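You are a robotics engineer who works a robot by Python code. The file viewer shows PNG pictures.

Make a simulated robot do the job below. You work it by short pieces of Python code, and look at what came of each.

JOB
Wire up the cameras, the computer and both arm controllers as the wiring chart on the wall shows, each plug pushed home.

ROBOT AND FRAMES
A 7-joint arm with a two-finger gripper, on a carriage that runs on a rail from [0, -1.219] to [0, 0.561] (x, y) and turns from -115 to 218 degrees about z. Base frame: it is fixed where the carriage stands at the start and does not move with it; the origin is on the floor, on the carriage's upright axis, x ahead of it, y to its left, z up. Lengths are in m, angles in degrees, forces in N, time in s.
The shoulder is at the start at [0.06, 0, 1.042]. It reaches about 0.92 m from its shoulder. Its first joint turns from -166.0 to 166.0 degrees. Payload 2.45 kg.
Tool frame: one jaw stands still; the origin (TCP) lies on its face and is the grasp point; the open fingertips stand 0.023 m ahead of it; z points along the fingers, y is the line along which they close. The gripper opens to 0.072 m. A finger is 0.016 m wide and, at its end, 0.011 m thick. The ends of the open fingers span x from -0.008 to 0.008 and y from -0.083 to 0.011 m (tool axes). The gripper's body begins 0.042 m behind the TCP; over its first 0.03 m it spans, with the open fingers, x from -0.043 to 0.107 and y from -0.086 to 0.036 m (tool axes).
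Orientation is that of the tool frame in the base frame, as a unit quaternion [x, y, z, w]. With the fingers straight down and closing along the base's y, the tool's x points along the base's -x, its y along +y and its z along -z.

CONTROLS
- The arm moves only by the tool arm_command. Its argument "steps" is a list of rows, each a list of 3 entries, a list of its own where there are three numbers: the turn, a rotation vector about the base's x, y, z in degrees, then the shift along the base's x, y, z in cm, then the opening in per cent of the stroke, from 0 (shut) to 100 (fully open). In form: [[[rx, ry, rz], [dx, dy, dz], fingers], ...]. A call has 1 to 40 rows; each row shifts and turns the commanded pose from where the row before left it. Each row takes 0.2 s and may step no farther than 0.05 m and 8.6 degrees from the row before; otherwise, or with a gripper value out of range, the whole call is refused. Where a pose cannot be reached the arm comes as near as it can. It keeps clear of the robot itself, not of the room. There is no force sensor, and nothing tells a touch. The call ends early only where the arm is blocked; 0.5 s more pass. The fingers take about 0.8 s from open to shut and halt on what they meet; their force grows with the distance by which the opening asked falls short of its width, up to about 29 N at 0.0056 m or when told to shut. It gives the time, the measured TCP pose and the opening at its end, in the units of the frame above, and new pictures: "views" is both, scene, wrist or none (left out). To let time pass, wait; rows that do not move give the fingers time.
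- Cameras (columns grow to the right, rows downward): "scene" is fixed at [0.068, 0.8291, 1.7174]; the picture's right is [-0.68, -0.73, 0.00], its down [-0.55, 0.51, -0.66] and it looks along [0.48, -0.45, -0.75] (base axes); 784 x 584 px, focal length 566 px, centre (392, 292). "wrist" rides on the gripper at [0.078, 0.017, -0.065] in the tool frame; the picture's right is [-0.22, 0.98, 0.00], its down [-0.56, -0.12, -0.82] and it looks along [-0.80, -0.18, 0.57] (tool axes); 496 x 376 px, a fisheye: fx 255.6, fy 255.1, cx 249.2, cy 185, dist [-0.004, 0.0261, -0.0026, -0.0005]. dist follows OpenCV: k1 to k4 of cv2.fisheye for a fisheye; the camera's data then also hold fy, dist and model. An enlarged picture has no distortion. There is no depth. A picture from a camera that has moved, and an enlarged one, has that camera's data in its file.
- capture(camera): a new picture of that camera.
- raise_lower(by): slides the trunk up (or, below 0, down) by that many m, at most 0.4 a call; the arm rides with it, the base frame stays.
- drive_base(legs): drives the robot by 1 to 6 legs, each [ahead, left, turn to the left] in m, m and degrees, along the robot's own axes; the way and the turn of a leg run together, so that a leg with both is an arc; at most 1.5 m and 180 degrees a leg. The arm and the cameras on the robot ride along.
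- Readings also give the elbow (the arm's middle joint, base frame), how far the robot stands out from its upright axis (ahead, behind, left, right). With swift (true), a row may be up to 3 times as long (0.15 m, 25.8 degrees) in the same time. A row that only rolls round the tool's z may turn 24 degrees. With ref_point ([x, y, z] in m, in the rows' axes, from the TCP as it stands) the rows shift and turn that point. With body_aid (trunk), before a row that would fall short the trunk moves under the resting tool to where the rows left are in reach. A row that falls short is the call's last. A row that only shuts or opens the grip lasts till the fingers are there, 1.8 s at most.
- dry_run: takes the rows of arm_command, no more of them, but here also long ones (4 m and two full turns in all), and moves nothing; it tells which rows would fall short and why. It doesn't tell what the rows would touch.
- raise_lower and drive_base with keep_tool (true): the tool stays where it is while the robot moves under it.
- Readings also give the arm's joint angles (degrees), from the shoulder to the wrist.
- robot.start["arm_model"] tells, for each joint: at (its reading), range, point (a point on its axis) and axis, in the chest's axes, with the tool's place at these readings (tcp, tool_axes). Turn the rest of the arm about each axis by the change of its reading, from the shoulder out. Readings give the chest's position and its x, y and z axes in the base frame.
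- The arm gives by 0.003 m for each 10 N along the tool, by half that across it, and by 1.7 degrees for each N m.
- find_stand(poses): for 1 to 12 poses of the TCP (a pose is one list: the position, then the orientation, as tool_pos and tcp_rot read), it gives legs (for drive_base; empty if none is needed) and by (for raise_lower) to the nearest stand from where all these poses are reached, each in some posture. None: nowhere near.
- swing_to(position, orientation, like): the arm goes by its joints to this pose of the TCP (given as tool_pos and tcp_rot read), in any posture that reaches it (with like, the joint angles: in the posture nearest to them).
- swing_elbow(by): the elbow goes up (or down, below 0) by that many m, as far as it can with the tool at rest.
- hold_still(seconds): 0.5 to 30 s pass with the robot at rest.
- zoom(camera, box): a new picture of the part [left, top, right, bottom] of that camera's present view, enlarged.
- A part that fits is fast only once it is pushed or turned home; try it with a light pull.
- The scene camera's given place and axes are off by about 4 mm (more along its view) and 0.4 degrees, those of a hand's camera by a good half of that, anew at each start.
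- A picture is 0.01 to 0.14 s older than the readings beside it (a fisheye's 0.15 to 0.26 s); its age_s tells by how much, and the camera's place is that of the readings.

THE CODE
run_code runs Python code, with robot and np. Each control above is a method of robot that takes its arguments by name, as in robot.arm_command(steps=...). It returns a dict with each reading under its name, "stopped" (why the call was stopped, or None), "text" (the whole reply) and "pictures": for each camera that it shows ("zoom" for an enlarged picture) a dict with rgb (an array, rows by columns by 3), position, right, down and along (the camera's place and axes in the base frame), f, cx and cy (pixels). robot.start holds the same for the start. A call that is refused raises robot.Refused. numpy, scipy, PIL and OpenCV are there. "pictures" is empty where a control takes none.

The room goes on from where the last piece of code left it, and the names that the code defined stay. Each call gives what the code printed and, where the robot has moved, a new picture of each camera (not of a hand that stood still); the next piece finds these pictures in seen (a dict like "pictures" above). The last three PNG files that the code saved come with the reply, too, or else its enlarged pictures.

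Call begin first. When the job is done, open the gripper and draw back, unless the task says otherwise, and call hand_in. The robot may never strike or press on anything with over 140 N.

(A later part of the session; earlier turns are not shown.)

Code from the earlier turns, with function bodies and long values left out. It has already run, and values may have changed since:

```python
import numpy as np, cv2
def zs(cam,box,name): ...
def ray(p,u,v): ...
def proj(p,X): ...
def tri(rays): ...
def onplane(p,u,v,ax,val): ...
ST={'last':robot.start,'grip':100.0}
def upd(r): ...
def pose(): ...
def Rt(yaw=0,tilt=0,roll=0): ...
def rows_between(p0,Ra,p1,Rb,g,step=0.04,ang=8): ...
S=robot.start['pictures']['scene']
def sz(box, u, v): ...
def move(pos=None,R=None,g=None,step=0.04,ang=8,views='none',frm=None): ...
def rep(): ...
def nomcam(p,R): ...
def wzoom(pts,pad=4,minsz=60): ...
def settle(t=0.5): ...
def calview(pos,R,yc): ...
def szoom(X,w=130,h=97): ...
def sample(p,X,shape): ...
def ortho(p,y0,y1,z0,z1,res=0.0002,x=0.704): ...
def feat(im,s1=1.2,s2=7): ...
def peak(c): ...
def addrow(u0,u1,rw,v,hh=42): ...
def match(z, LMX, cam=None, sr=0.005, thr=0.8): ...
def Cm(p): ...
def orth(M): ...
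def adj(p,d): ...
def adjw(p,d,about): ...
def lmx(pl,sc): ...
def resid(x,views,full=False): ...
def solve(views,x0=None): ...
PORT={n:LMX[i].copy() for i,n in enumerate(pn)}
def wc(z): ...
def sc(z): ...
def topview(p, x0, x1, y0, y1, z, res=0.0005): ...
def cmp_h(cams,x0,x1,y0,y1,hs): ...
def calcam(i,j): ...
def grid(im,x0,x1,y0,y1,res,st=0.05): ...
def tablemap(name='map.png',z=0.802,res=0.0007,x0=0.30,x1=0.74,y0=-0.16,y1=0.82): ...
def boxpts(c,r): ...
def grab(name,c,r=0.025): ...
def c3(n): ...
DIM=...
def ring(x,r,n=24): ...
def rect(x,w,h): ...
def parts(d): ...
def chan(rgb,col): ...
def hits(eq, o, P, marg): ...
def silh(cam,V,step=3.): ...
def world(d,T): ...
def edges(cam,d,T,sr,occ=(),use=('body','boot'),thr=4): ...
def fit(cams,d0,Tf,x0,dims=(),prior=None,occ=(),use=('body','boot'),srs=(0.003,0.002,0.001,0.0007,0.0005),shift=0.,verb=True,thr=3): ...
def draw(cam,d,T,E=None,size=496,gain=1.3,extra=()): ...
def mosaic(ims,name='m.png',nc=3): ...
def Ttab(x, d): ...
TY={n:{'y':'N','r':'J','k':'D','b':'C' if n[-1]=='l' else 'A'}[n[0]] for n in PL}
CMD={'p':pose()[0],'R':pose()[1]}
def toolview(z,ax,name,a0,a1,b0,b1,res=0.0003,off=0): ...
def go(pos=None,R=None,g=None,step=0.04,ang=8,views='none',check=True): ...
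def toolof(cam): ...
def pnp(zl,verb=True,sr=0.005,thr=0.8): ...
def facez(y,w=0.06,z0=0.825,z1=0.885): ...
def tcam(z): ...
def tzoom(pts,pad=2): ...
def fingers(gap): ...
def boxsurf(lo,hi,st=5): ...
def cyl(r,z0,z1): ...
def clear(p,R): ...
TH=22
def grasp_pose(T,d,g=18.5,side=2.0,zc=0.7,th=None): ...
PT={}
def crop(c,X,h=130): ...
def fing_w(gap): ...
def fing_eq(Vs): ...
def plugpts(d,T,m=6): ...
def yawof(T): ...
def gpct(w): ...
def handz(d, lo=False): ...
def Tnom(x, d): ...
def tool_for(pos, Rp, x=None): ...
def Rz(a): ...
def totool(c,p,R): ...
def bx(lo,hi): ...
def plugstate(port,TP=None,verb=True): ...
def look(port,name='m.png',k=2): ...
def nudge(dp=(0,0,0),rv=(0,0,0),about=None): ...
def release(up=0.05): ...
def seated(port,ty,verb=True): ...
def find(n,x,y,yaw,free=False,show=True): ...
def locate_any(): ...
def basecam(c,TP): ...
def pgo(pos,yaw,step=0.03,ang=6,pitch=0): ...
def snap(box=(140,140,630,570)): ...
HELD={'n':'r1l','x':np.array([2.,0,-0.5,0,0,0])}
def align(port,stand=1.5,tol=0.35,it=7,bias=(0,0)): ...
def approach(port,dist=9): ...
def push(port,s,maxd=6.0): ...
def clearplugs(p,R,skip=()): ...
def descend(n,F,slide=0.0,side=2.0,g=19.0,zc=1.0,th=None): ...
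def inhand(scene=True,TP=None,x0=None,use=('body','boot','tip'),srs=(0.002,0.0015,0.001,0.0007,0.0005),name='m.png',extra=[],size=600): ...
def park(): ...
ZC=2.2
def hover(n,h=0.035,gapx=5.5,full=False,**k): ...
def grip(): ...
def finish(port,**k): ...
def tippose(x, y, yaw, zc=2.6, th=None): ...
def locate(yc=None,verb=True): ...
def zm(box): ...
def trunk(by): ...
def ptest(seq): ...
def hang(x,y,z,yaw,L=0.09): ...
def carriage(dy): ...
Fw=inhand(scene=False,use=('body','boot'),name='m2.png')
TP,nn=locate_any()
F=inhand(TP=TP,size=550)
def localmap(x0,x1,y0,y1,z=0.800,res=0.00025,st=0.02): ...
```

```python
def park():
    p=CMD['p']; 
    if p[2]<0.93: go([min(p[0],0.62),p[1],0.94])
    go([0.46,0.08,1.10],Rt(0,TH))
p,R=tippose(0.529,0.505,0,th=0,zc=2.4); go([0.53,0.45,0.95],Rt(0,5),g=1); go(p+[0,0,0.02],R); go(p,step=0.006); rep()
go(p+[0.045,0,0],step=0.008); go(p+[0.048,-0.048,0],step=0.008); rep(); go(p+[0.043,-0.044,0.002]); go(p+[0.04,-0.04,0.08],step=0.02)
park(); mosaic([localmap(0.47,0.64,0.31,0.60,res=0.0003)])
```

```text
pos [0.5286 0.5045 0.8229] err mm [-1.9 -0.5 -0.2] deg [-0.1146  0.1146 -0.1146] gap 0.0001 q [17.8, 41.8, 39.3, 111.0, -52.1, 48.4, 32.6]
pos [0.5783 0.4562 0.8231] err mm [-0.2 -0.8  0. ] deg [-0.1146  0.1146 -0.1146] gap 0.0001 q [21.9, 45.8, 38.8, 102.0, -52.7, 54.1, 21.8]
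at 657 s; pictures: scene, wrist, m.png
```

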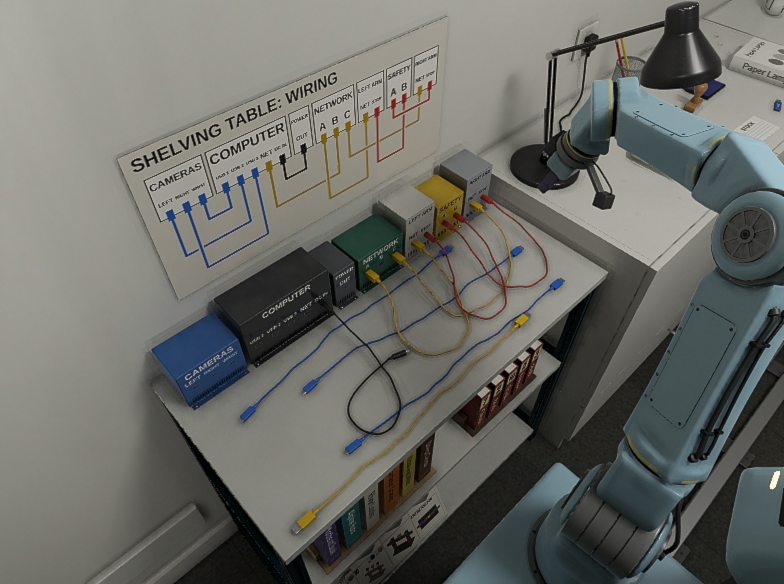

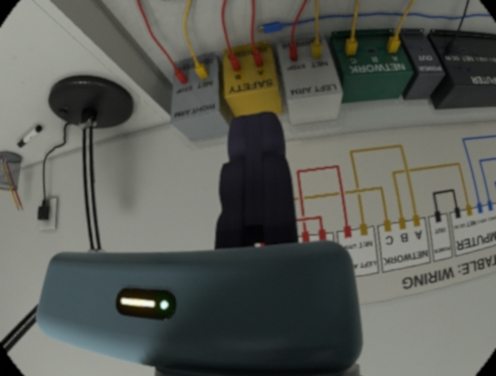

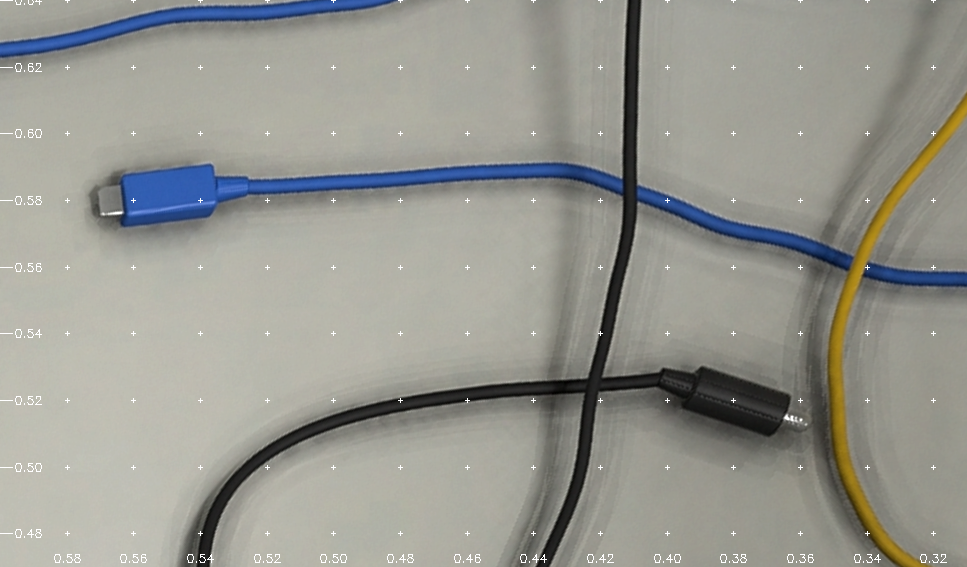

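```python
im=find('kr',0.514,0.367,-105)
go([0.50,0.36,0.98],Rt(-50,TH)); go([0.52,0.39,0.92],Rt(-100,TH))
F=hover('kr',full=True); im=descend('kr',F,zc=ZC); mosaic([im],'m2.png')
grip()
if abs(ST['last']['finger_gap']-0.0108)>0.0008: raise RuntimeError('odd gap')
go(CMD['p']+[0,-0.005,0.03],step=0.015)
pgo([0.53,0.30,0.88],-80,step=0.015); pgo([0.58,0.28,0.91],-35,step=0.015); pgo([0.63,0.33,0.90],10,step=0.015); pgo([0.645,0.37,0.885],30,step=0.015); settle()
TP,nn=locate_any(); F=inhand(TP=TP,size=550,name='m3.png')
```

```text
fit n 110 med mm 0.091 x [ 513.76  367.88 -107.9 ] sd [0.09 0.09 0.26]
clear 93.1 [('DC', 80.5), ('NA', 119.6)]
pos [0.5294 0.3903 0.8583] err mm [ 0.0115  0.434  -1.184 ] deg [-0.3794  0.0944 -0.2739] gap 0.0166 q [13.1, 36.6, 24.1, 107.5, -60.1, 67.1, 126.5]
pnp n 28 med 0.048 corr [ 0.22 -2.04 -0.6 ] [ 0.05 -0.13 -0.08]
true-cmd [ 0.75  0.48 -1.1 ]
fit n 210 med mm 0.081 x [ 514.06  367.53 -108.01   -0.56   -0.26    0.  ] sd [0.06 0.1  0.19 0.12 0.37 0.01]
scene est [513.8 367.9 803.5] -107.9
pos [0.5284 0.3889 0.8237] err mm [-0.6555 -0.8207 -1.084 ] deg [-0.2905  0.0472  0.0963] gap 0.0171 q [13.1, 40.4, 24.0, 108.5, -62.7, 63.6, 131.5]
pnp n 7 med 0.011 corr [-0.82 -0.38  0.17] [ 0.1  -0.03 -0.08]
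true-cmd [0.04 0.28 0.15]
gap 0.0108 W 11.6
pnp n 39 med 0.104 corr [-0.24 -0.16  0.3 ] [-0.05 -0.06  0.02]
fit n 121 med mm 0.086 x [ 0.31  0.37 -1.   -0.16 -0.43 -0.  ] sd [0.12 0.14 0.18 0.3  0.4  0.01]
at 674 s; pictures: scene, wrist, m.png, m2.png, m3.png
```

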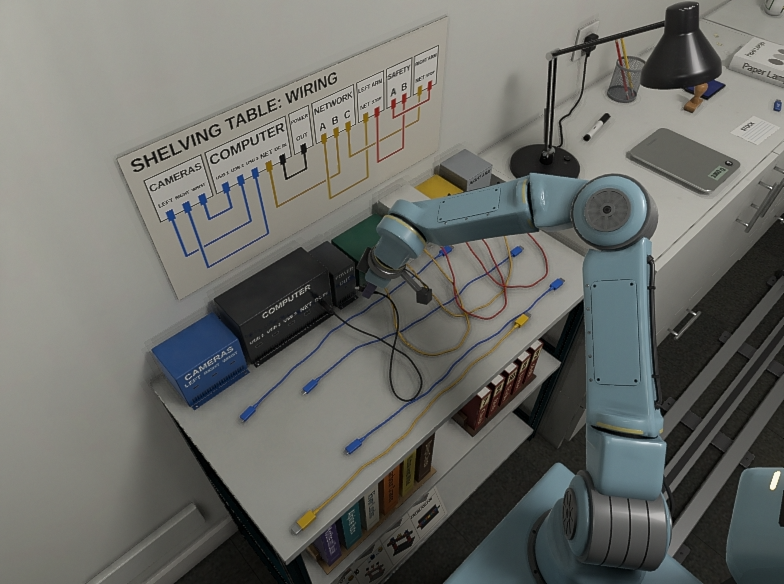

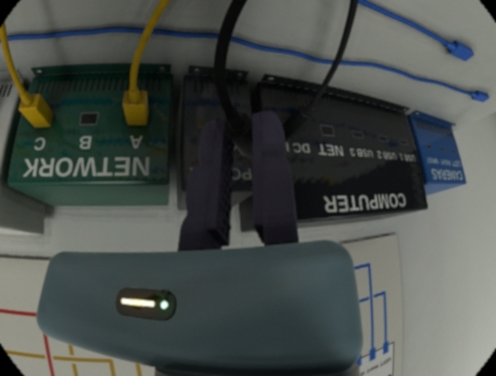

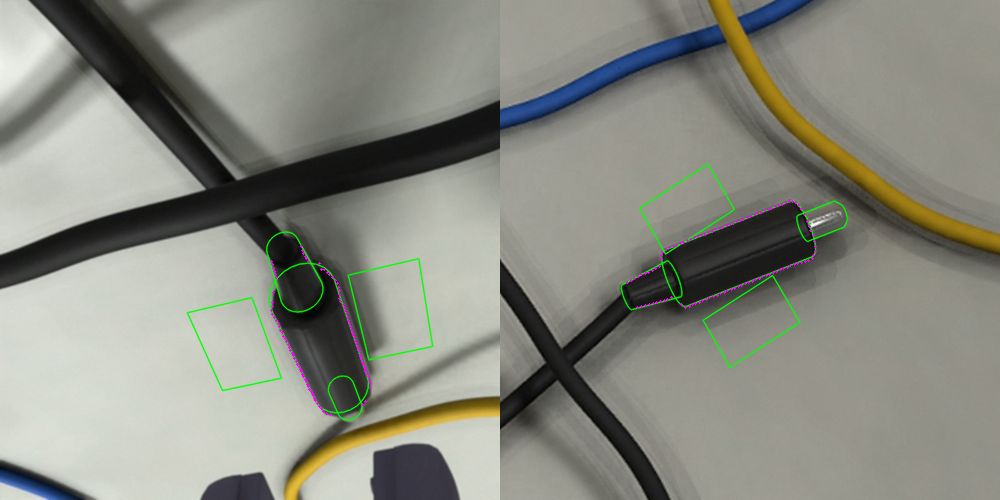

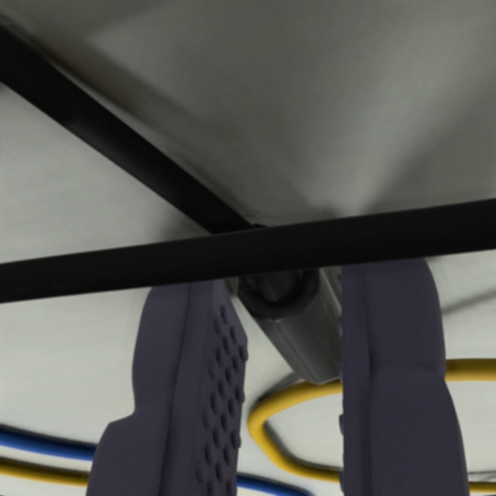

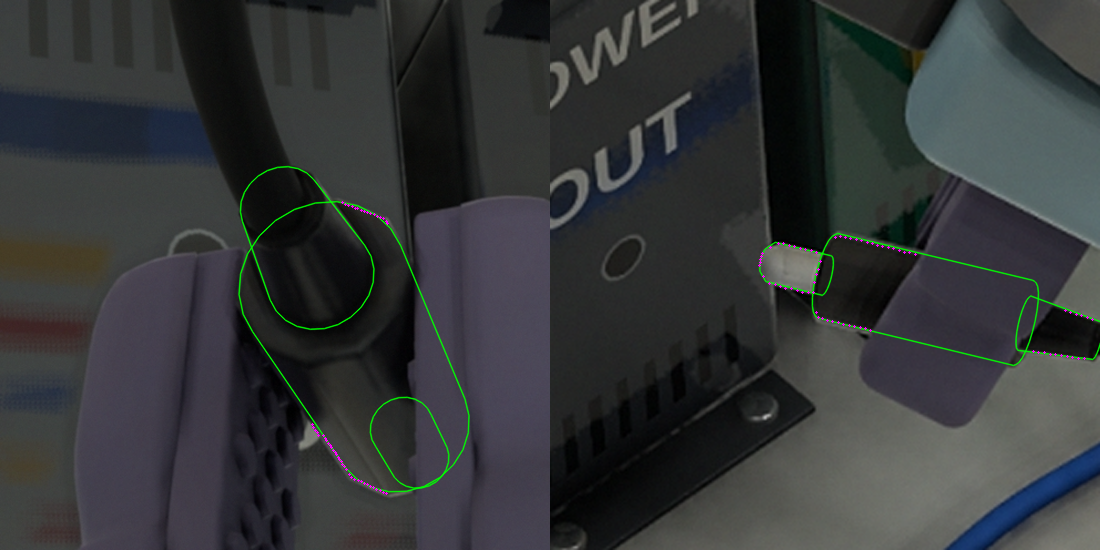

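```python
HELD['x']=F['x'].copy(); approach('OUT'); finish('OUT')
```

```text
clear 13.1 [('NA', 25.8), ('DC', 36.8)]
n 11 tip-port [-9.86 -0.66 -0.27] ang [ 0.21 -0.07 -0.16] shoulder -18.66 true-cmd [-0.87 -0.65 -0.29] gap 0.0108
n 11 tip-port [-2.12 -0.18 -0.31] ang [ 0.19 -0.05 -0.22] shoulder -10.92 true-cmd [-0.78 -0.78 -0.59] gap 0.0108
n 11 tip-port [-2.14 -0.18 -0.36] ang [ 0.22 -0.05 -0.2 ] shoulder -10.94 true-cmd [-1.42 -0.95 -0.89] gap 0.0108
n 11 tip-port [-1.4   0.56 -0.45] ang [ 0.22 -0.15 -0.21] shoulder -10.20 true-cmd [-1.35 -0.34 -1.33] gap 0.0108
n 11 tip-port [-0.68 -0.12  0.51] ang [ 0.22 -0.06 -0.18] shoulder -9.48 true-cmd [-0.51 -0.59 -0.67] gap 0.0108
n 11 tip-port [-1.6  -0.74  0.45] ang [ 0.21 -0.07 -0.21] shoulder -10.40 true-cmd [-0.6  -1.28 -0.33] gap 0.0108
n 11 tip-port [-1.35  0.51  0.38] ang [ 0.21 -0.08 -0.16] shoulder -10.15 true-cmd [-0.46 -0.66 -0.05] gap 0.0108
n 11 tip-port [-0.89 -0.21 -0.24] ang [ 0.19 -0.07 -0.19] shoulder -9.69 true-cmd [-1.34 -0.94 -0.37] gap 0.0111
n 11 tip-port [ 0.57  0.24 -0.31] ang [ 0.19 -0.09 -0.24] shoulder -8.23 true-cmd [-1.39 -0.47 -0.44] gap 0.0111
n 11 tip-port [ 1.47  0.26 -0.31] ang [ 0.22 -0.02 -0.3 ] shoulder -7.32 true-cmd [-1.95 -0.42 -0.4 ] gap 0.0111
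n 11 tip-port [ 2.77  0.24 -0.27] ang [ 0.22  0.01 -0.26] shoulder -6.03 true-cmd [-2.15 -0.47 -0.34] gap 0.0111
n 11 tip-port [ 3.47  0.27 -0.29] ang [ 0.25  0.2  -0.38] shoulder -5.33 true-cmd [-2.87 -0.38 -0.24] gap 0.0111
n 11 tip-port [ 5.1   0.23 -0.29] ang [ 0.42  0.13 -0.48] shoulder -3.70 true-cmd [-4.08 -0.41  0.43] gap 0.0111
n 11 tip-port [ 7.24  0.2  -0.24] ang [ 0.42 -0.   -0.42] shoulder -1.56 true-cmd [-3.29 -0.48  0.4 ] gap 0.0111
n 12 tip-port [ 7.93  0.21 -0.23] ang [ 0.42 -0.   -0.41] shoulder -0.87 true-cmd [-3.9  -0.48  0.41] gap 0.0111
n 11 tip-port [ 9.05  0.24 -0.2 ] ang [ 0.37  0.11 -0.4 ] shoulder 0.25 true-cmd [-4.04 -0.44  0.5 ] gap 0.0111
n 11 tip-port [ 9.11  0.23 -0.25] ang [ 0.39  0.26 -0.45] shoulder 0.31 true-cmd [-5.22 -0.42  0.55] gap 0.0111
n 11 tip-port [ 9.13  0.24 -0.23] ang [ 0.35  0.34 -0.5 ] shoulder 0.33 true-cmd [-6.47 -0.36  0.61] gap 0.0111
HOME 0.33
n 11 tip-port [ 9.1  0.3 -0.2] ang [0.05 0.1  0.01] shoulder 0.30 true-cmd [-0.79 -0.5  -0.23] gap 0.0111
n 11 tip-port [ 9.11  0.32 -0.19] ang [ 0.05 -0.01  0.11] shoulder 0.31 true-cmd [-0.04 -0.55 -0.29] gap 0.0111
n 11 tip-port [ 9.07  0.29 -0.21] ang [0.08 0.07 0.11] shoulder 0.27 true-cmd [-1.65 -0.59 -0.25] gap 0.0111
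OUT shoulder mm 0.58 [ 0.06 -0.18] med 0.10
at 703 s; pictures: scene, wrist, m2.png, map.png
```

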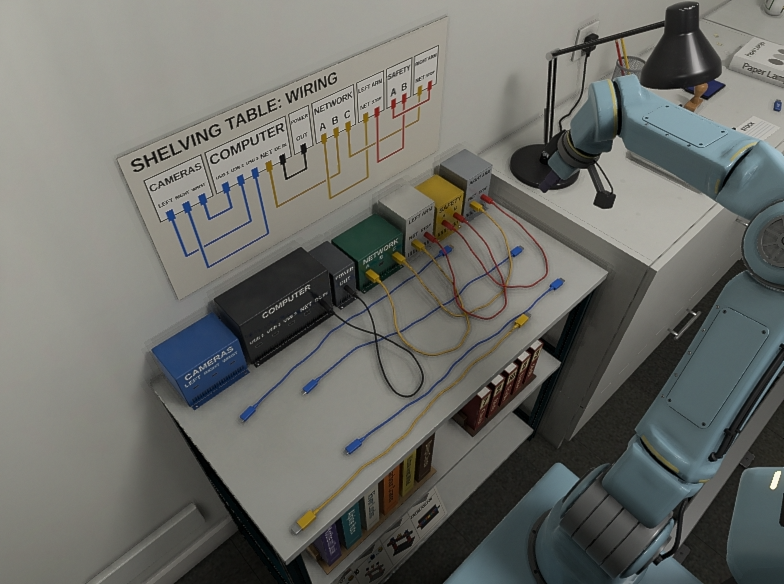

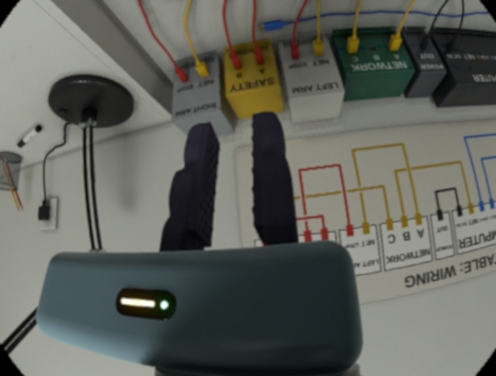

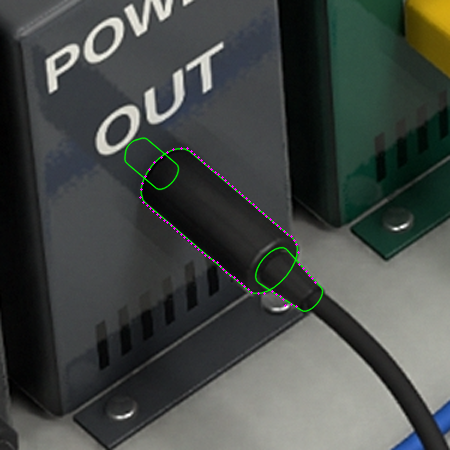

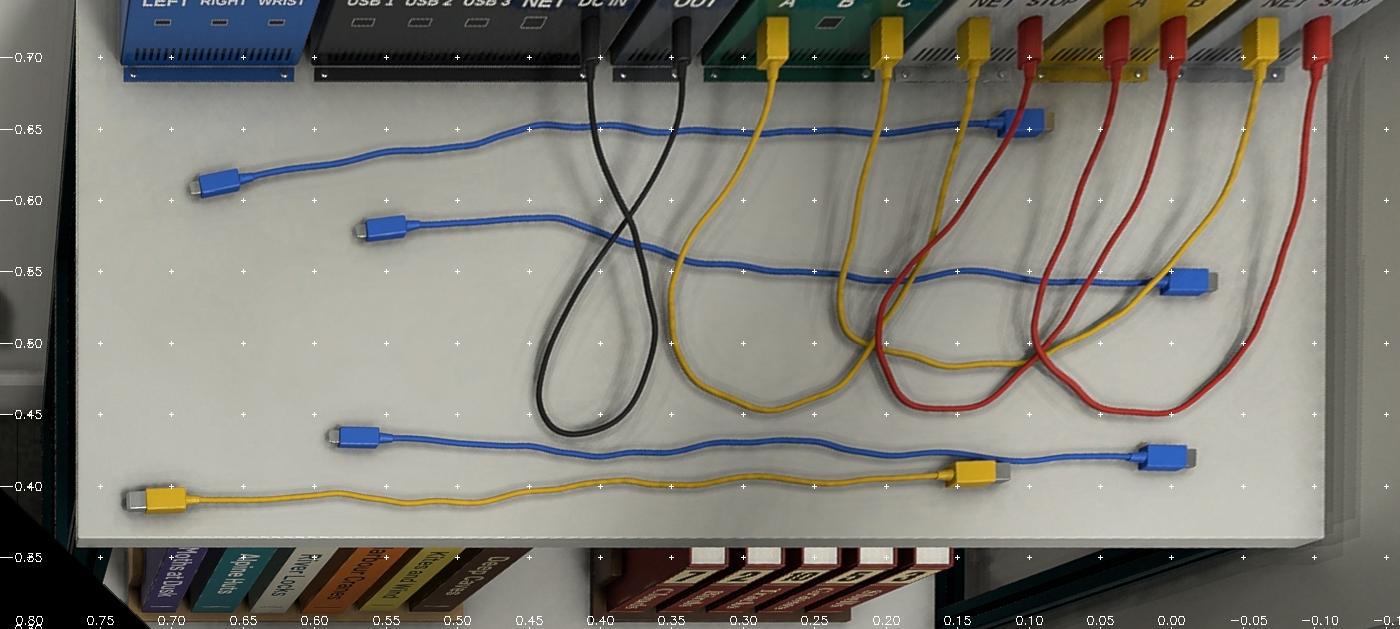

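```python
im=find('y3l',0.3887,0.7188,92)
go([0.46,0.45,1.02],Rt(40,TH)); go([0.39,0.68,0.92],Rt(90,TH))
F=hover('y3l'); im=descend('y3l',F,zc=ZC); mosaic([im],'m2.png')
grip()
if abs(ST['last']['finger_gap']-0.0139)>0.0007: raise RuntimeError('odd gap')
go(CMD['p']+[0,0.01,0.03],step=0.015)
pgo([0.385,0.79,0.88],90,step=0.012); pgo([0.385,0.79,1.0],90,step=0.012); settle(); mosaic([zm([380,270,580,420])],'m3.png')
```

```text
fit n 145 med mm 0.021 x [388.67 718.84  92.03] sd [0.06 0.08 0.16]
clear 227.0 [('DC', 290.1), ('OUT', 338.0)]
pos [0.379  0.6936 0.8596] err mm [-1.1371  0.6976 -0.084 ] deg [-0.2416  0.1969 -0.0972] gap 0.0204 q [13.2, 39.1, 60.6, 129.1, -52.7, 25.1, -19.1]
true-cmd [-0.62  0.4  -0.09]
fit n 276 med mm 0.070 x [388.53 718.95  91.95   0.57   0.04  -0.26] sd [0.07 0.07 0.28 0.1  0.66 0.57]
scene est [388.7 718.8 803.6] 92.0
pos [0.3789 0.6919 0.8258] err mm [-1.6077 -0.2419  1.016 ] deg [-0.2264  0.2129 -0.0921] gap 0.0204 q [7.3, 40.3, 51.8, 130.3, -56.2, 17.7, -13.6]
gap 0.0137 W 14.7
at 718 s; pictures: scene, wrist, m.png, m2.png, m3.png
```

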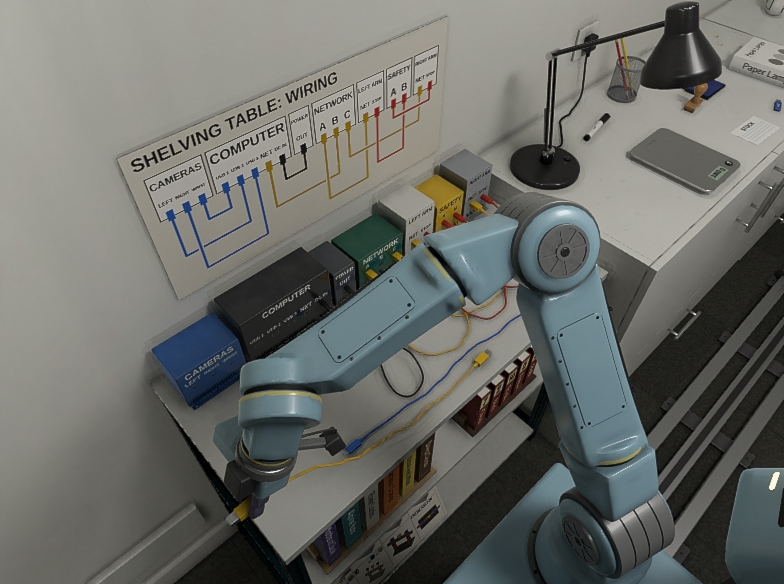

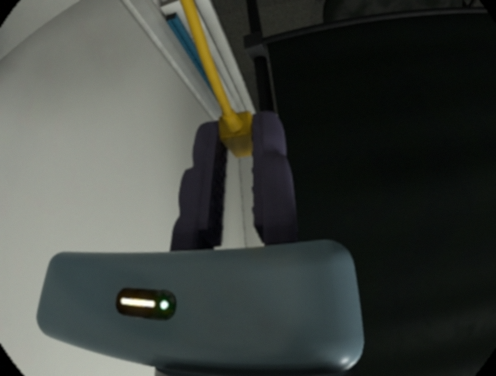

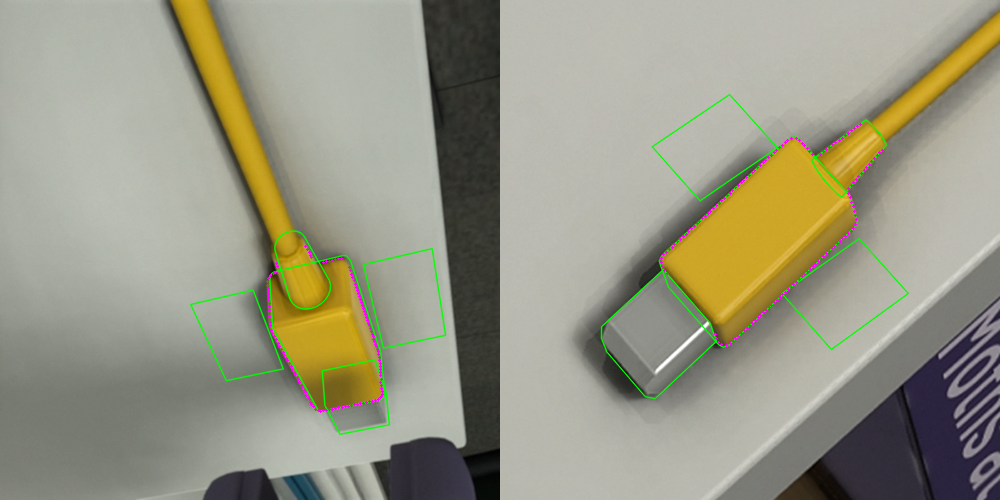

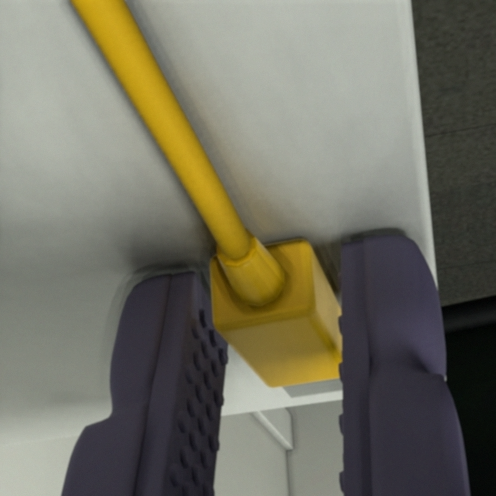

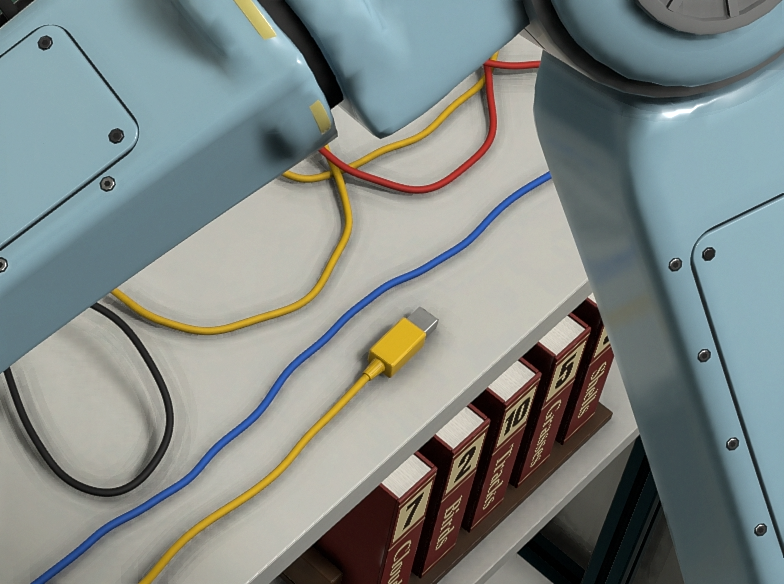

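```python
pgo([0.44,0.68,1.05],60,step=0.015); pgo([0.55,0.56,1.02],25,step=0.015); pgo([0.63,0.50,0.93],25,step=0.015); pgo([0.645,0.50,0.89],35,step=0.015); settle()
TP,nn=locate_any(); Fw=inhand(scene=False); F=inhand(TP=TP,size=500); HELD['x']=F['x'].copy()
approach('CNET')
```

```text
pnp n 31 med 0.070 corr [ 0.22 -0.11  0.08] [-0.09 -0.13  0.02]
fit n 79 med mm 0.028 x [ 1.63  0.44 -1.71  0.18 -0.7  -0.14] sd [0.78 0.18 0.27 0.25 0.57 0.46]
fit n 167 med mm 0.078 x [ 1.32  0.6  -1.7   0.27 -0.27 -0.19] sd [0.08 0.08 0.1  0.21 0.27 0.45]
at 730 s; pictures: scene, wrist, m.png
```

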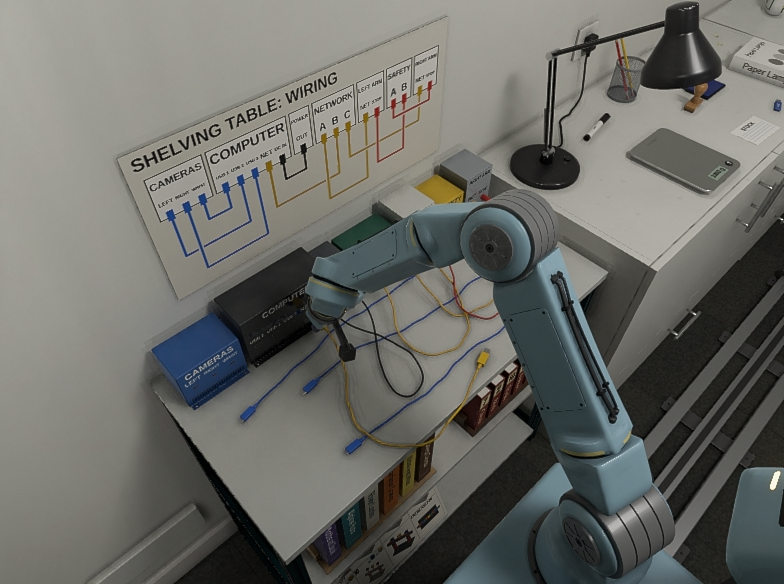

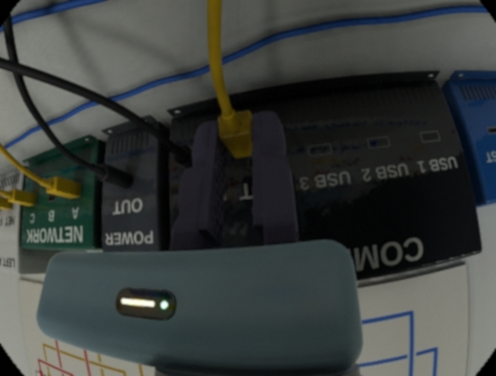

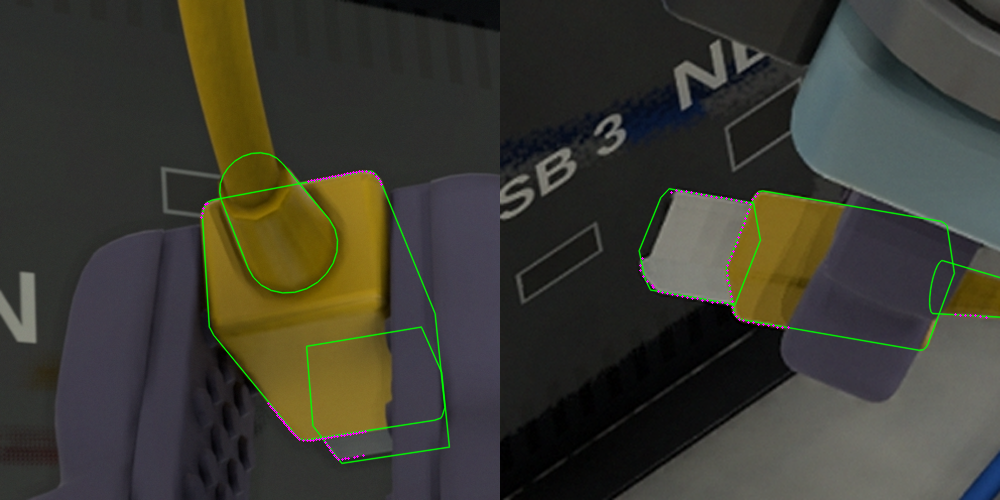

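```python
finish('CNET')
```

```text
clear 6.2 [('DC', 5.9), ('OUT', 57.0)]
n 10 tip-port [-10.21  -1.42   0.41] ang [ 0.16  0.05 -0.31] shoulder -23.41 true-cmd [-1.16 -1.27  0.47] gap 0.0137
n 10 tip-port [-1.94 -0.85 -0.09] ang [ 0.17  0.06 -0.32] shoulder -15.14 true-cmd [-0.89 -2.11  0.39] gap 0.0137
n 10 tip-port [-2.    0.52 -0.11] ang [ 0.18  0.09 -0.28] shoulder -15.20 true-cmd [-1.38 -1.45  0.32] gap 0.0137
n 10 tip-port [-2.01  0.52 -0.13] ang [ 0.18  0.09 -0.28] shoulder -15.21 true-cmd [-1.89 -1.03  0.21] gap 0.0137
n 10 tip-port [-1.29 -0.17 -0.2 ] ang [ 0.19  0.08 -0.26] shoulder -14.49 true-cmd [-1.69 -1.32  0.03] gap 0.0137
n 10 tip-port [ 0.27 -0.75  0.38] ang [ 0.16  0.18 -0.34] shoulder -12.93 true-cmd [-1.58 -1.84  0.68] gap 0.0137
n 10 tip-port [ 1.62 -0.5   0.21] ang [ 0.19  0.16 -0.24] shoulder -11.58 true-cmd [-1.75 -1.67  0.5 ] gap 0.0137
n 10 tip-port [ 2.99 -0.18  0.18] ang [ 0.2   0.18 -0.33] shoulder -10.21 true-cmd [-1.86 -1.29  0.48] gap 0.0137
n 10 tip-port [ 4.21 -0.07  0.17] ang [ 0.27  0.3  -0.32] shoulder -8.99 true-cmd [-2.1  -1.21  0.57] gap 0.0137
n 10 tip-port [ 6.64 -0.09  0.18] ang [ 0.26  0.31 -0.27] shoulder -6.56 true-cmd [-2.67 -1.27  0.58] gap 0.0137
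n 11 tip-port [ 7.95 -0.04  0.2 ] ang [ 0.2   0.43 -0.39] shoulder -5.25 true-cmd [-4.23 -1.11  0.97] gap 0.0137
n 11 tip-port [10.4 -0.1  0.2] ang [-0.03 -0.25 -0.41] shoulder -2.80 true-cmd [-4.91 -1.06  0.92] gap 0.0138
n 12 tip-port [12.46 -0.05  0.17] ang [-0.03 -0.2  -0.51] shoulder -0.74 true-cmd [-4.12 -0.95  0.93] gap 0.014
n 11 tip-port [13.1  -0.04  0.22] ang [-0.08 -0.19 -0.53] shoulder -0.10 true-cmd [-4.78 -0.91  0.97] gap 0.014
n 11 tip-port [13.18 -0.04  0.2 ] ang [-0.12  0.05 -0.53] shoulder -0.02 true-cmd [-5.9  -0.89  1.12] gap 0.014
n 11 tip-port [13.19 -0.04  0.2 ] ang [-0.12  0.05 -0.53] shoulder -0.01 true-cmd [-7.2  -0.89  1.12] gap 0.014
HOME -0.01
n 11 tip-port [13.21  0.01  0.16] ang [ 0.19  0.18 -0.2 ] shoulder 0.01 true-cmd [-1.85 -1.18  0.46] gap 0.014
n 11 tip-port [13.21  0.02  0.17] ang [ 0.15  0.12 -0.22] shoulder 0.01 true-cmd [-1.07 -1.15  0.43] gap 0.014
n 11 tip-port [13.18 -0.01  0.16] ang [ 0.11  0.21 -0.23] shoulder -0.02 true-cmd [-2.66 -1.15  0.47] gap 0.014
CNET shoulder mm 0.04 [0.16 0.54] med 0.09
at 753 s; pictures: scene, wrist, m2.png, map.png
```

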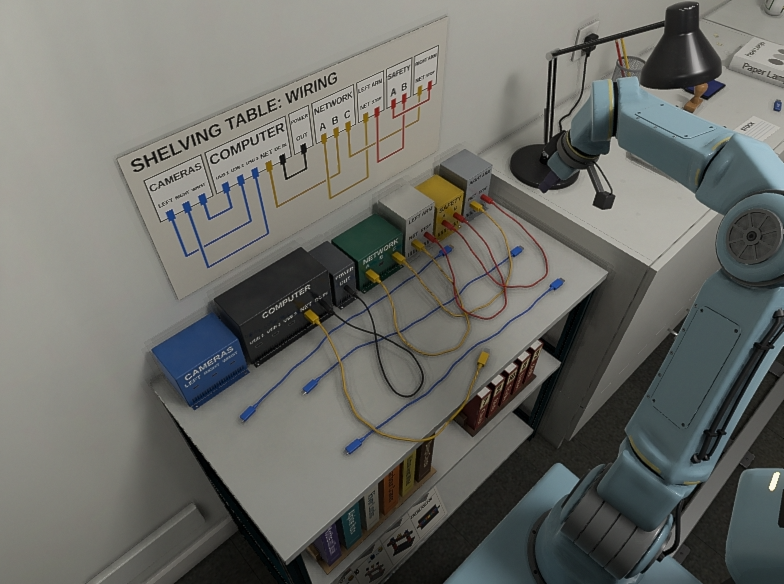

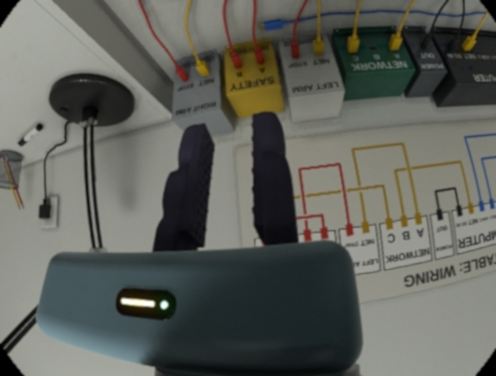

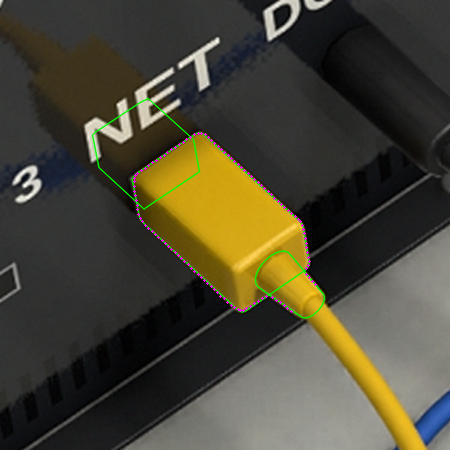

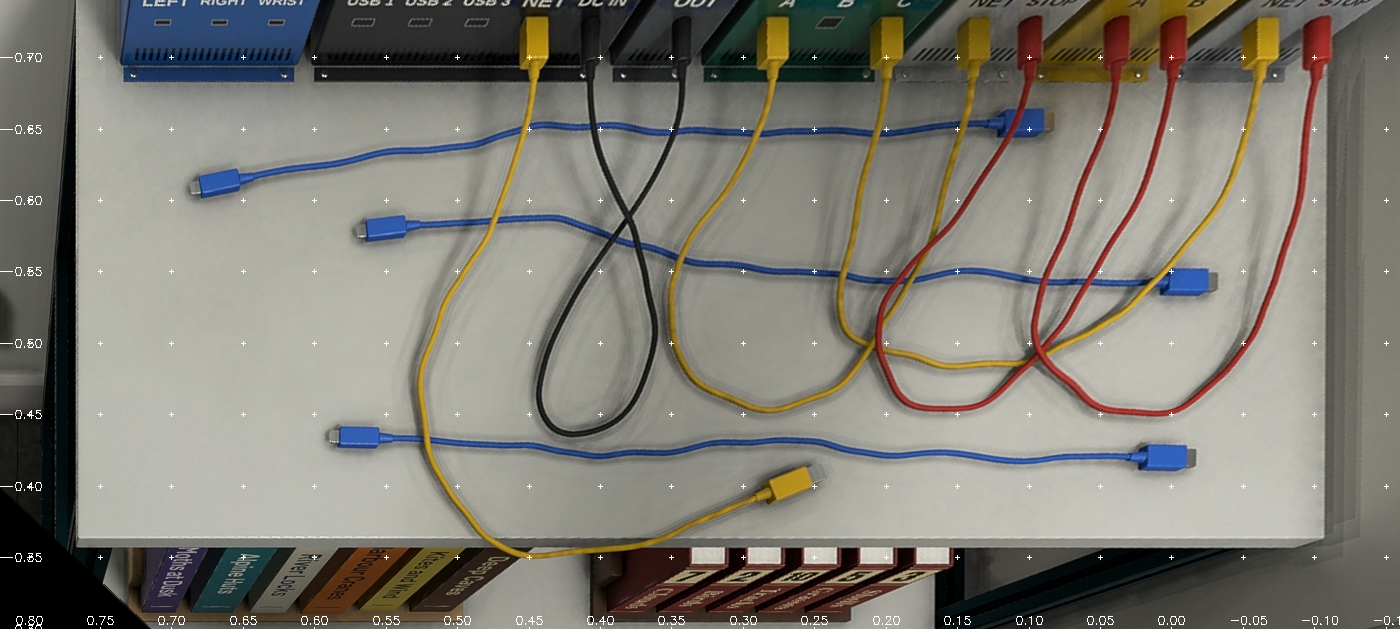

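```python
im=find('y3r',0.406,0.255,-66)
go([0.44,0.25,1.0],Rt(-30,TH)); go([0.41,0.28,0.92],Rt(-65,TH))
F=hover('y3r',full=True)
```

```text
fit n 116 med mm 0.030 x [404.67 257.88 -68.78] sd [0.07 0.08 0.2 ]
clear 256.2 [('NA', 219.6), ('NC', 228.7)]
pos [0.4029 0.2844 0.8602] err mm [-1.3735 -0.7467  0.216 ] deg [-0.1674 -0.2596 -0.1815] gap 0.0209 q [34.1, 21.2, 25.2, 139.0, -82.2, 33.2, 117.4]
true-cmd [-0.59 -0.42  0.21]
fit n 225 med mm 0.084 x [405.78 256.   -68.32  -0.23  -0.5    2.13] sd [0.07 0.17 0.17 0.14 0.42 0.5 ]
scene est [404.7 257.9 803.6] -68.8
at 757 s; pictures: scene, wrist, m.png
```

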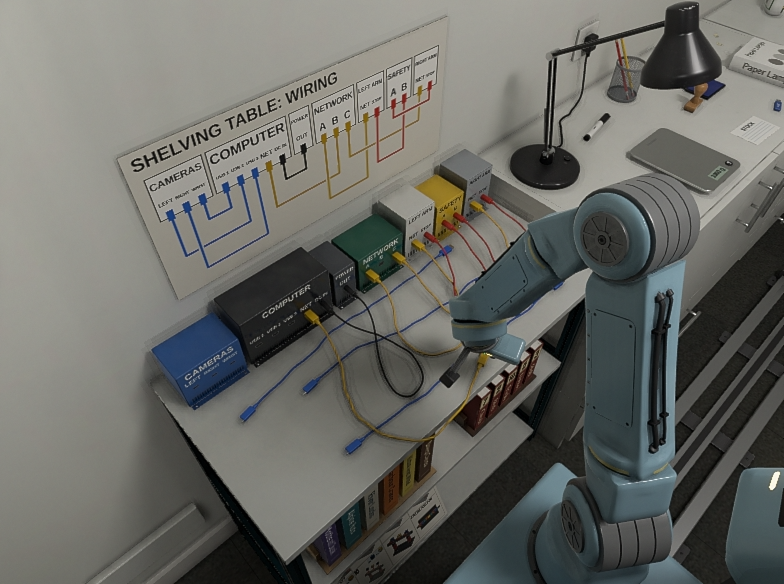

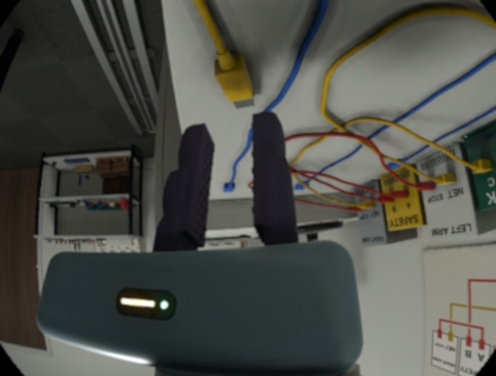

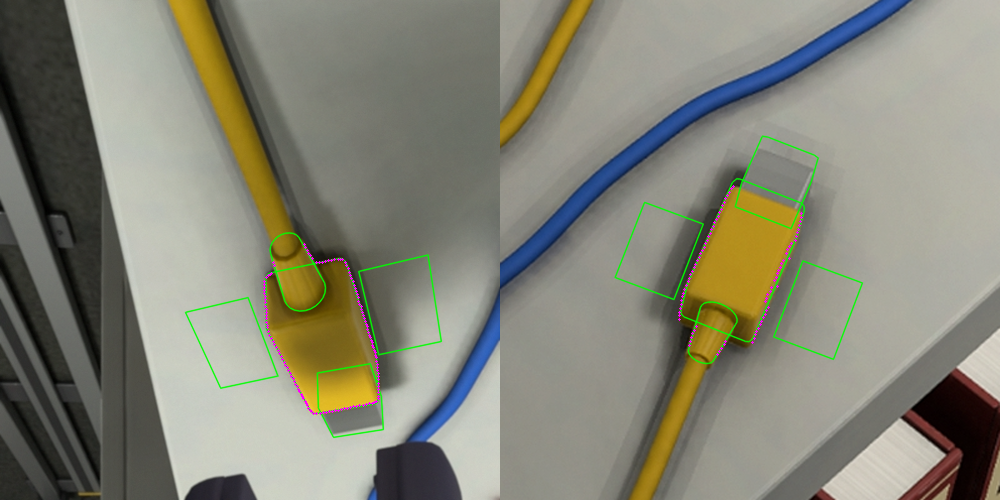

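```python
F['T']=((F['T'][0]+PT['y3r'][0])/2,PT['y3r'][1])
im=descend('y3r',F,zc=ZC); mosaic([im],'m2.png')
grip()
if abs(ST['last']['finger_gap']-0.0139)>0.0007: raise RuntimeError('odd gap')
go(CMD['p']+[0,0,0.03],step=0.015)
pgo([0.44,0.24,0.93],-55,step=0.02); pgo([0.53,0.20,0.99],-25,step=0.02); pgo([0.61,0.24,0.94],0,step=0.02)
approach('NB'); TP,_=locate(); Fw=inhand(scene=False); F=inhand(TP=TP,size=500); HELD['x']=F['x'].copy()
print(clearplugs(*tool_for(PORT['NB'],np.eye(3))))
```

```text
pos [0.4037 0.2834 0.8248] err mm [-1.158  -1.5668  0.016 ] deg [-0.1674 -0.2596 -0.1815] gap 0.0209 q [32.3, 27.1, 23.4, 140.1, -96.1, 33.3, 131.7]
gap 0.014 W 14.7
pnp n 7 med 0.049 corr [ 0.8  -0.41  0.36] [-0.06  0.    0.05]
pnp n 16 med 0.051 corr [ 0.76 -0.46  0.42] [-0.06  0.06  0.08]
fit n 76 med mm 0.018 x [ 0.89  0.36 -1.25  0.04 -0.28 -0.03] sd [0.81 0.18 0.27 0.26 0.57 0.47]
fit n 123 med mm 0.035 x [ 0.72  0.45 -1.18  0.04 -0.22 -0.03] sd [0.16 0.09 0.1  0.19 0.26 0.45]
[('NC', 4.5), ('NA', 10.9)]
at 769 s; pictures: scene, wrist, m2.png, m.png
```

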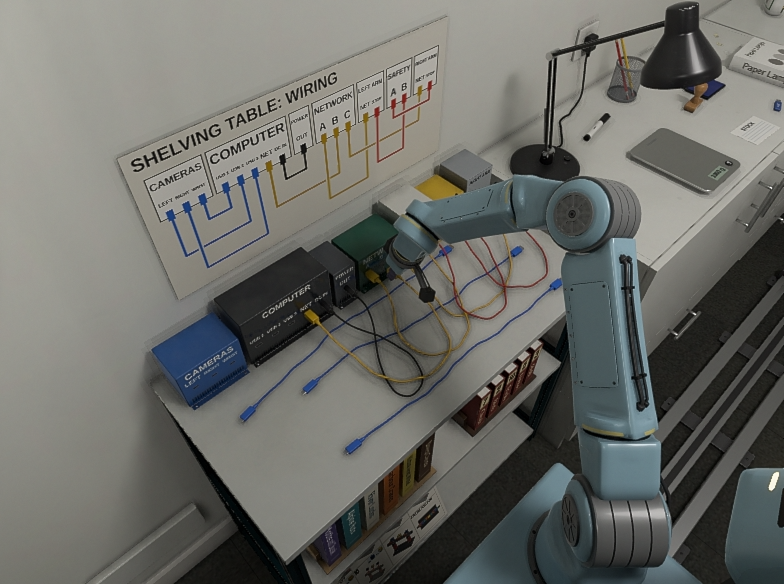

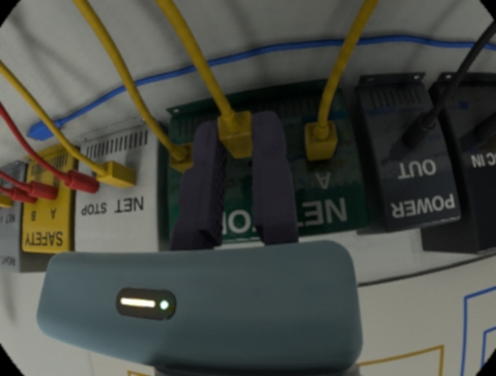

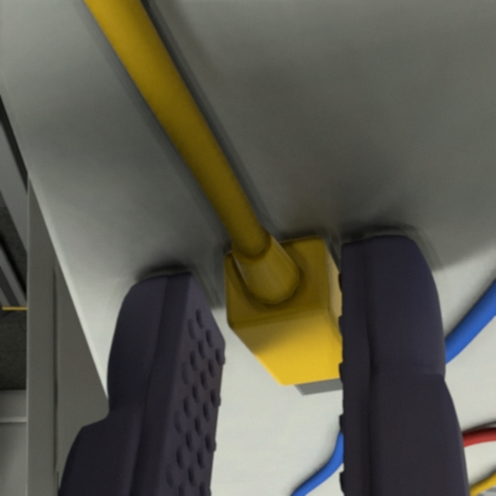

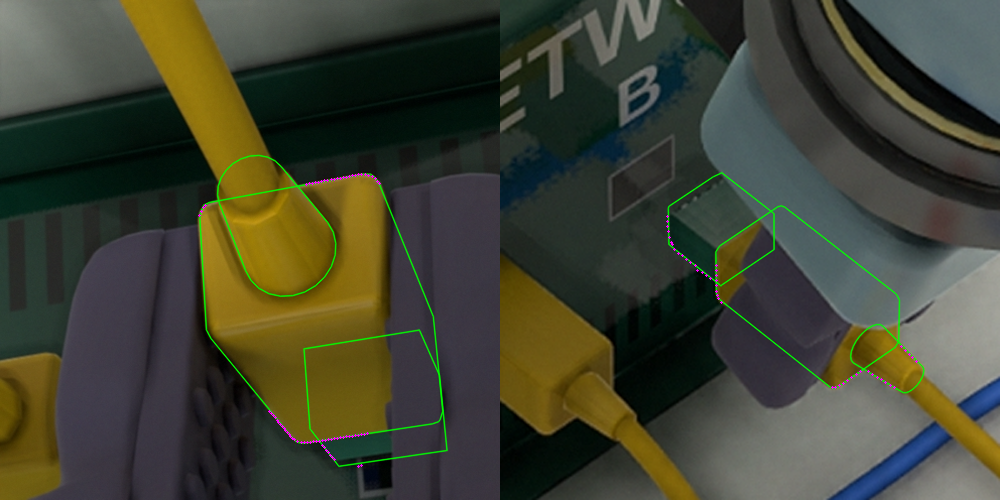

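```python
def release(up=0.05):
    d=DIM[TY[HELD['n']]]
    go(g=gpct(d['W']+4.5)); go(CMD['p']+CMD['R'][:,1]*0.002); 
    go(CMD['p']-CMD['R'][:,2]*0.02,step=0.01); go(CMD['p']+[-0.02,0,up],step=0.02)
finish('NB')
```

```text
clear 23.1 [('NC', 4.5), ('NA', 10.9)]
n 16 tip-port [-10.53  -0.9    0.96] ang [-0.1  -0.24 -0.19] shoulder -23.73 true-cmd [-1.73 -1.17  0.57] gap 0.0137
n 17 tip-port [-1.96 -0.37 -0.37] ang [-0.08 -0.22 -0.21] shoulder -15.16 true-cmd [-1.48 -1.53  0.22] gap 0.0137
n 17 tip-port [-1.52 -0.01 -0.27] ang [-0.08 -0.22 -0.21] shoulder -14.72 true-cmd [-1.5  -1.47  0.03] gap 0.0137
n 17 tip-port [ 0.    0.1  -0.35] ang [-0.08 -0.28 -0.21] shoulder -13.20 true-cmd [-1.5  -1.36 -0.1 ] gap 0.0137
n 17 tip-port [ 1.42  0.14 -0.38] ang [-0.08 -0.19 -0.2 ] shoulder -11.78 true-cmd [-1.56 -1.31 -0.07] gap 0.0137
n 16 tip-port [2.68 0.08 0.22] ang [-0.13 -0.34 -0.23] shoulder -10.52 true-cmd [-1.84 -1.35  0.42] gap 0.0137
n 17 tip-port [3.52 0.04 0.25] ang [-0.09 -0.19 -0.26] shoulder -9.68 true-cmd [-2.45 -1.38  0.56] gap 0.0137
n 16 tip-port [6.86 0.25 0.23] ang [-0.14 -0.25 -0.26] shoulder -6.34 true-cmd [-2.06 -1.15  0.77] gap 0.0137
n 16 tip-port [8.06 0.19 0.22] ang [-0.12 -0.04 -0.34] shoulder -5.14 true-cmd [-3.77 -1.16  0.9 ] gap 0.0135
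n 8 tip-port [10.82 -0.03  0.24] ang [-0.11 -0.46 -0.5 ] shoulder -2.38 true-cmd [-4.05 -1.27  1.01] gap 0.0135
n 17 tip-port [11.98 -0.06  0.22] ang [-0.1  -0.37 -0.48] shoulder -1.22 true-cmd [-4.16 -1.33  1.06] gap 0.0135
n 17 tip-port [13.15 -0.08  0.22] ang [-0.11 -0.42 -0.47] shoulder -0.05 true-cmd [-4.31 -1.34  1.03] gap 0.0135
n 17 tip-port [13.44 -0.1   0.21] ang [-0.1  -0.33 -0.47] shoulder 0.25 true-cmd [-5.28 -1.37  1.08] gap 0.0135
n 17 tip-port [13.49 -0.11  0.18] ang [-0.08 -0.14 -0.5 ] shoulder 0.29 true-cmd [-6.47 -1.37  1.18] gap 0.0135
n 8 tip-port [13.57 -0.13  0.14] ang [-0.02 -0.03 -0.51] shoulder 0.37 true-cmd [-7.64 -1.4   1.23] gap 0.0135
HOME 0.37
n 17 tip-port [13.51 -0.07  0.18] ang [-0.04 -0.05 -0.17] shoulder 0.31 true-cmd [-1.78 -1.56  0.59] gap 0.0135
n 8 tip-port [13.54 -0.09  0.19] ang [-0.06 -0.25 -0.1 ] shoulder 0.34 true-cmd [-1.03 -1.62  0.47] gap 0.0139
n 8 tip-port [13.49 -0.1   0.16] ang [-0.05 -0.07 -0.15] shoulder 0.29 true-cmd [-2.61 -1.61  0.56] gap 0.0138
NB shoulder mm -0.00 [-0.17  0.55] med 0.03
at 791 s; pictures: scene, wrist, m2.png, map.png
```

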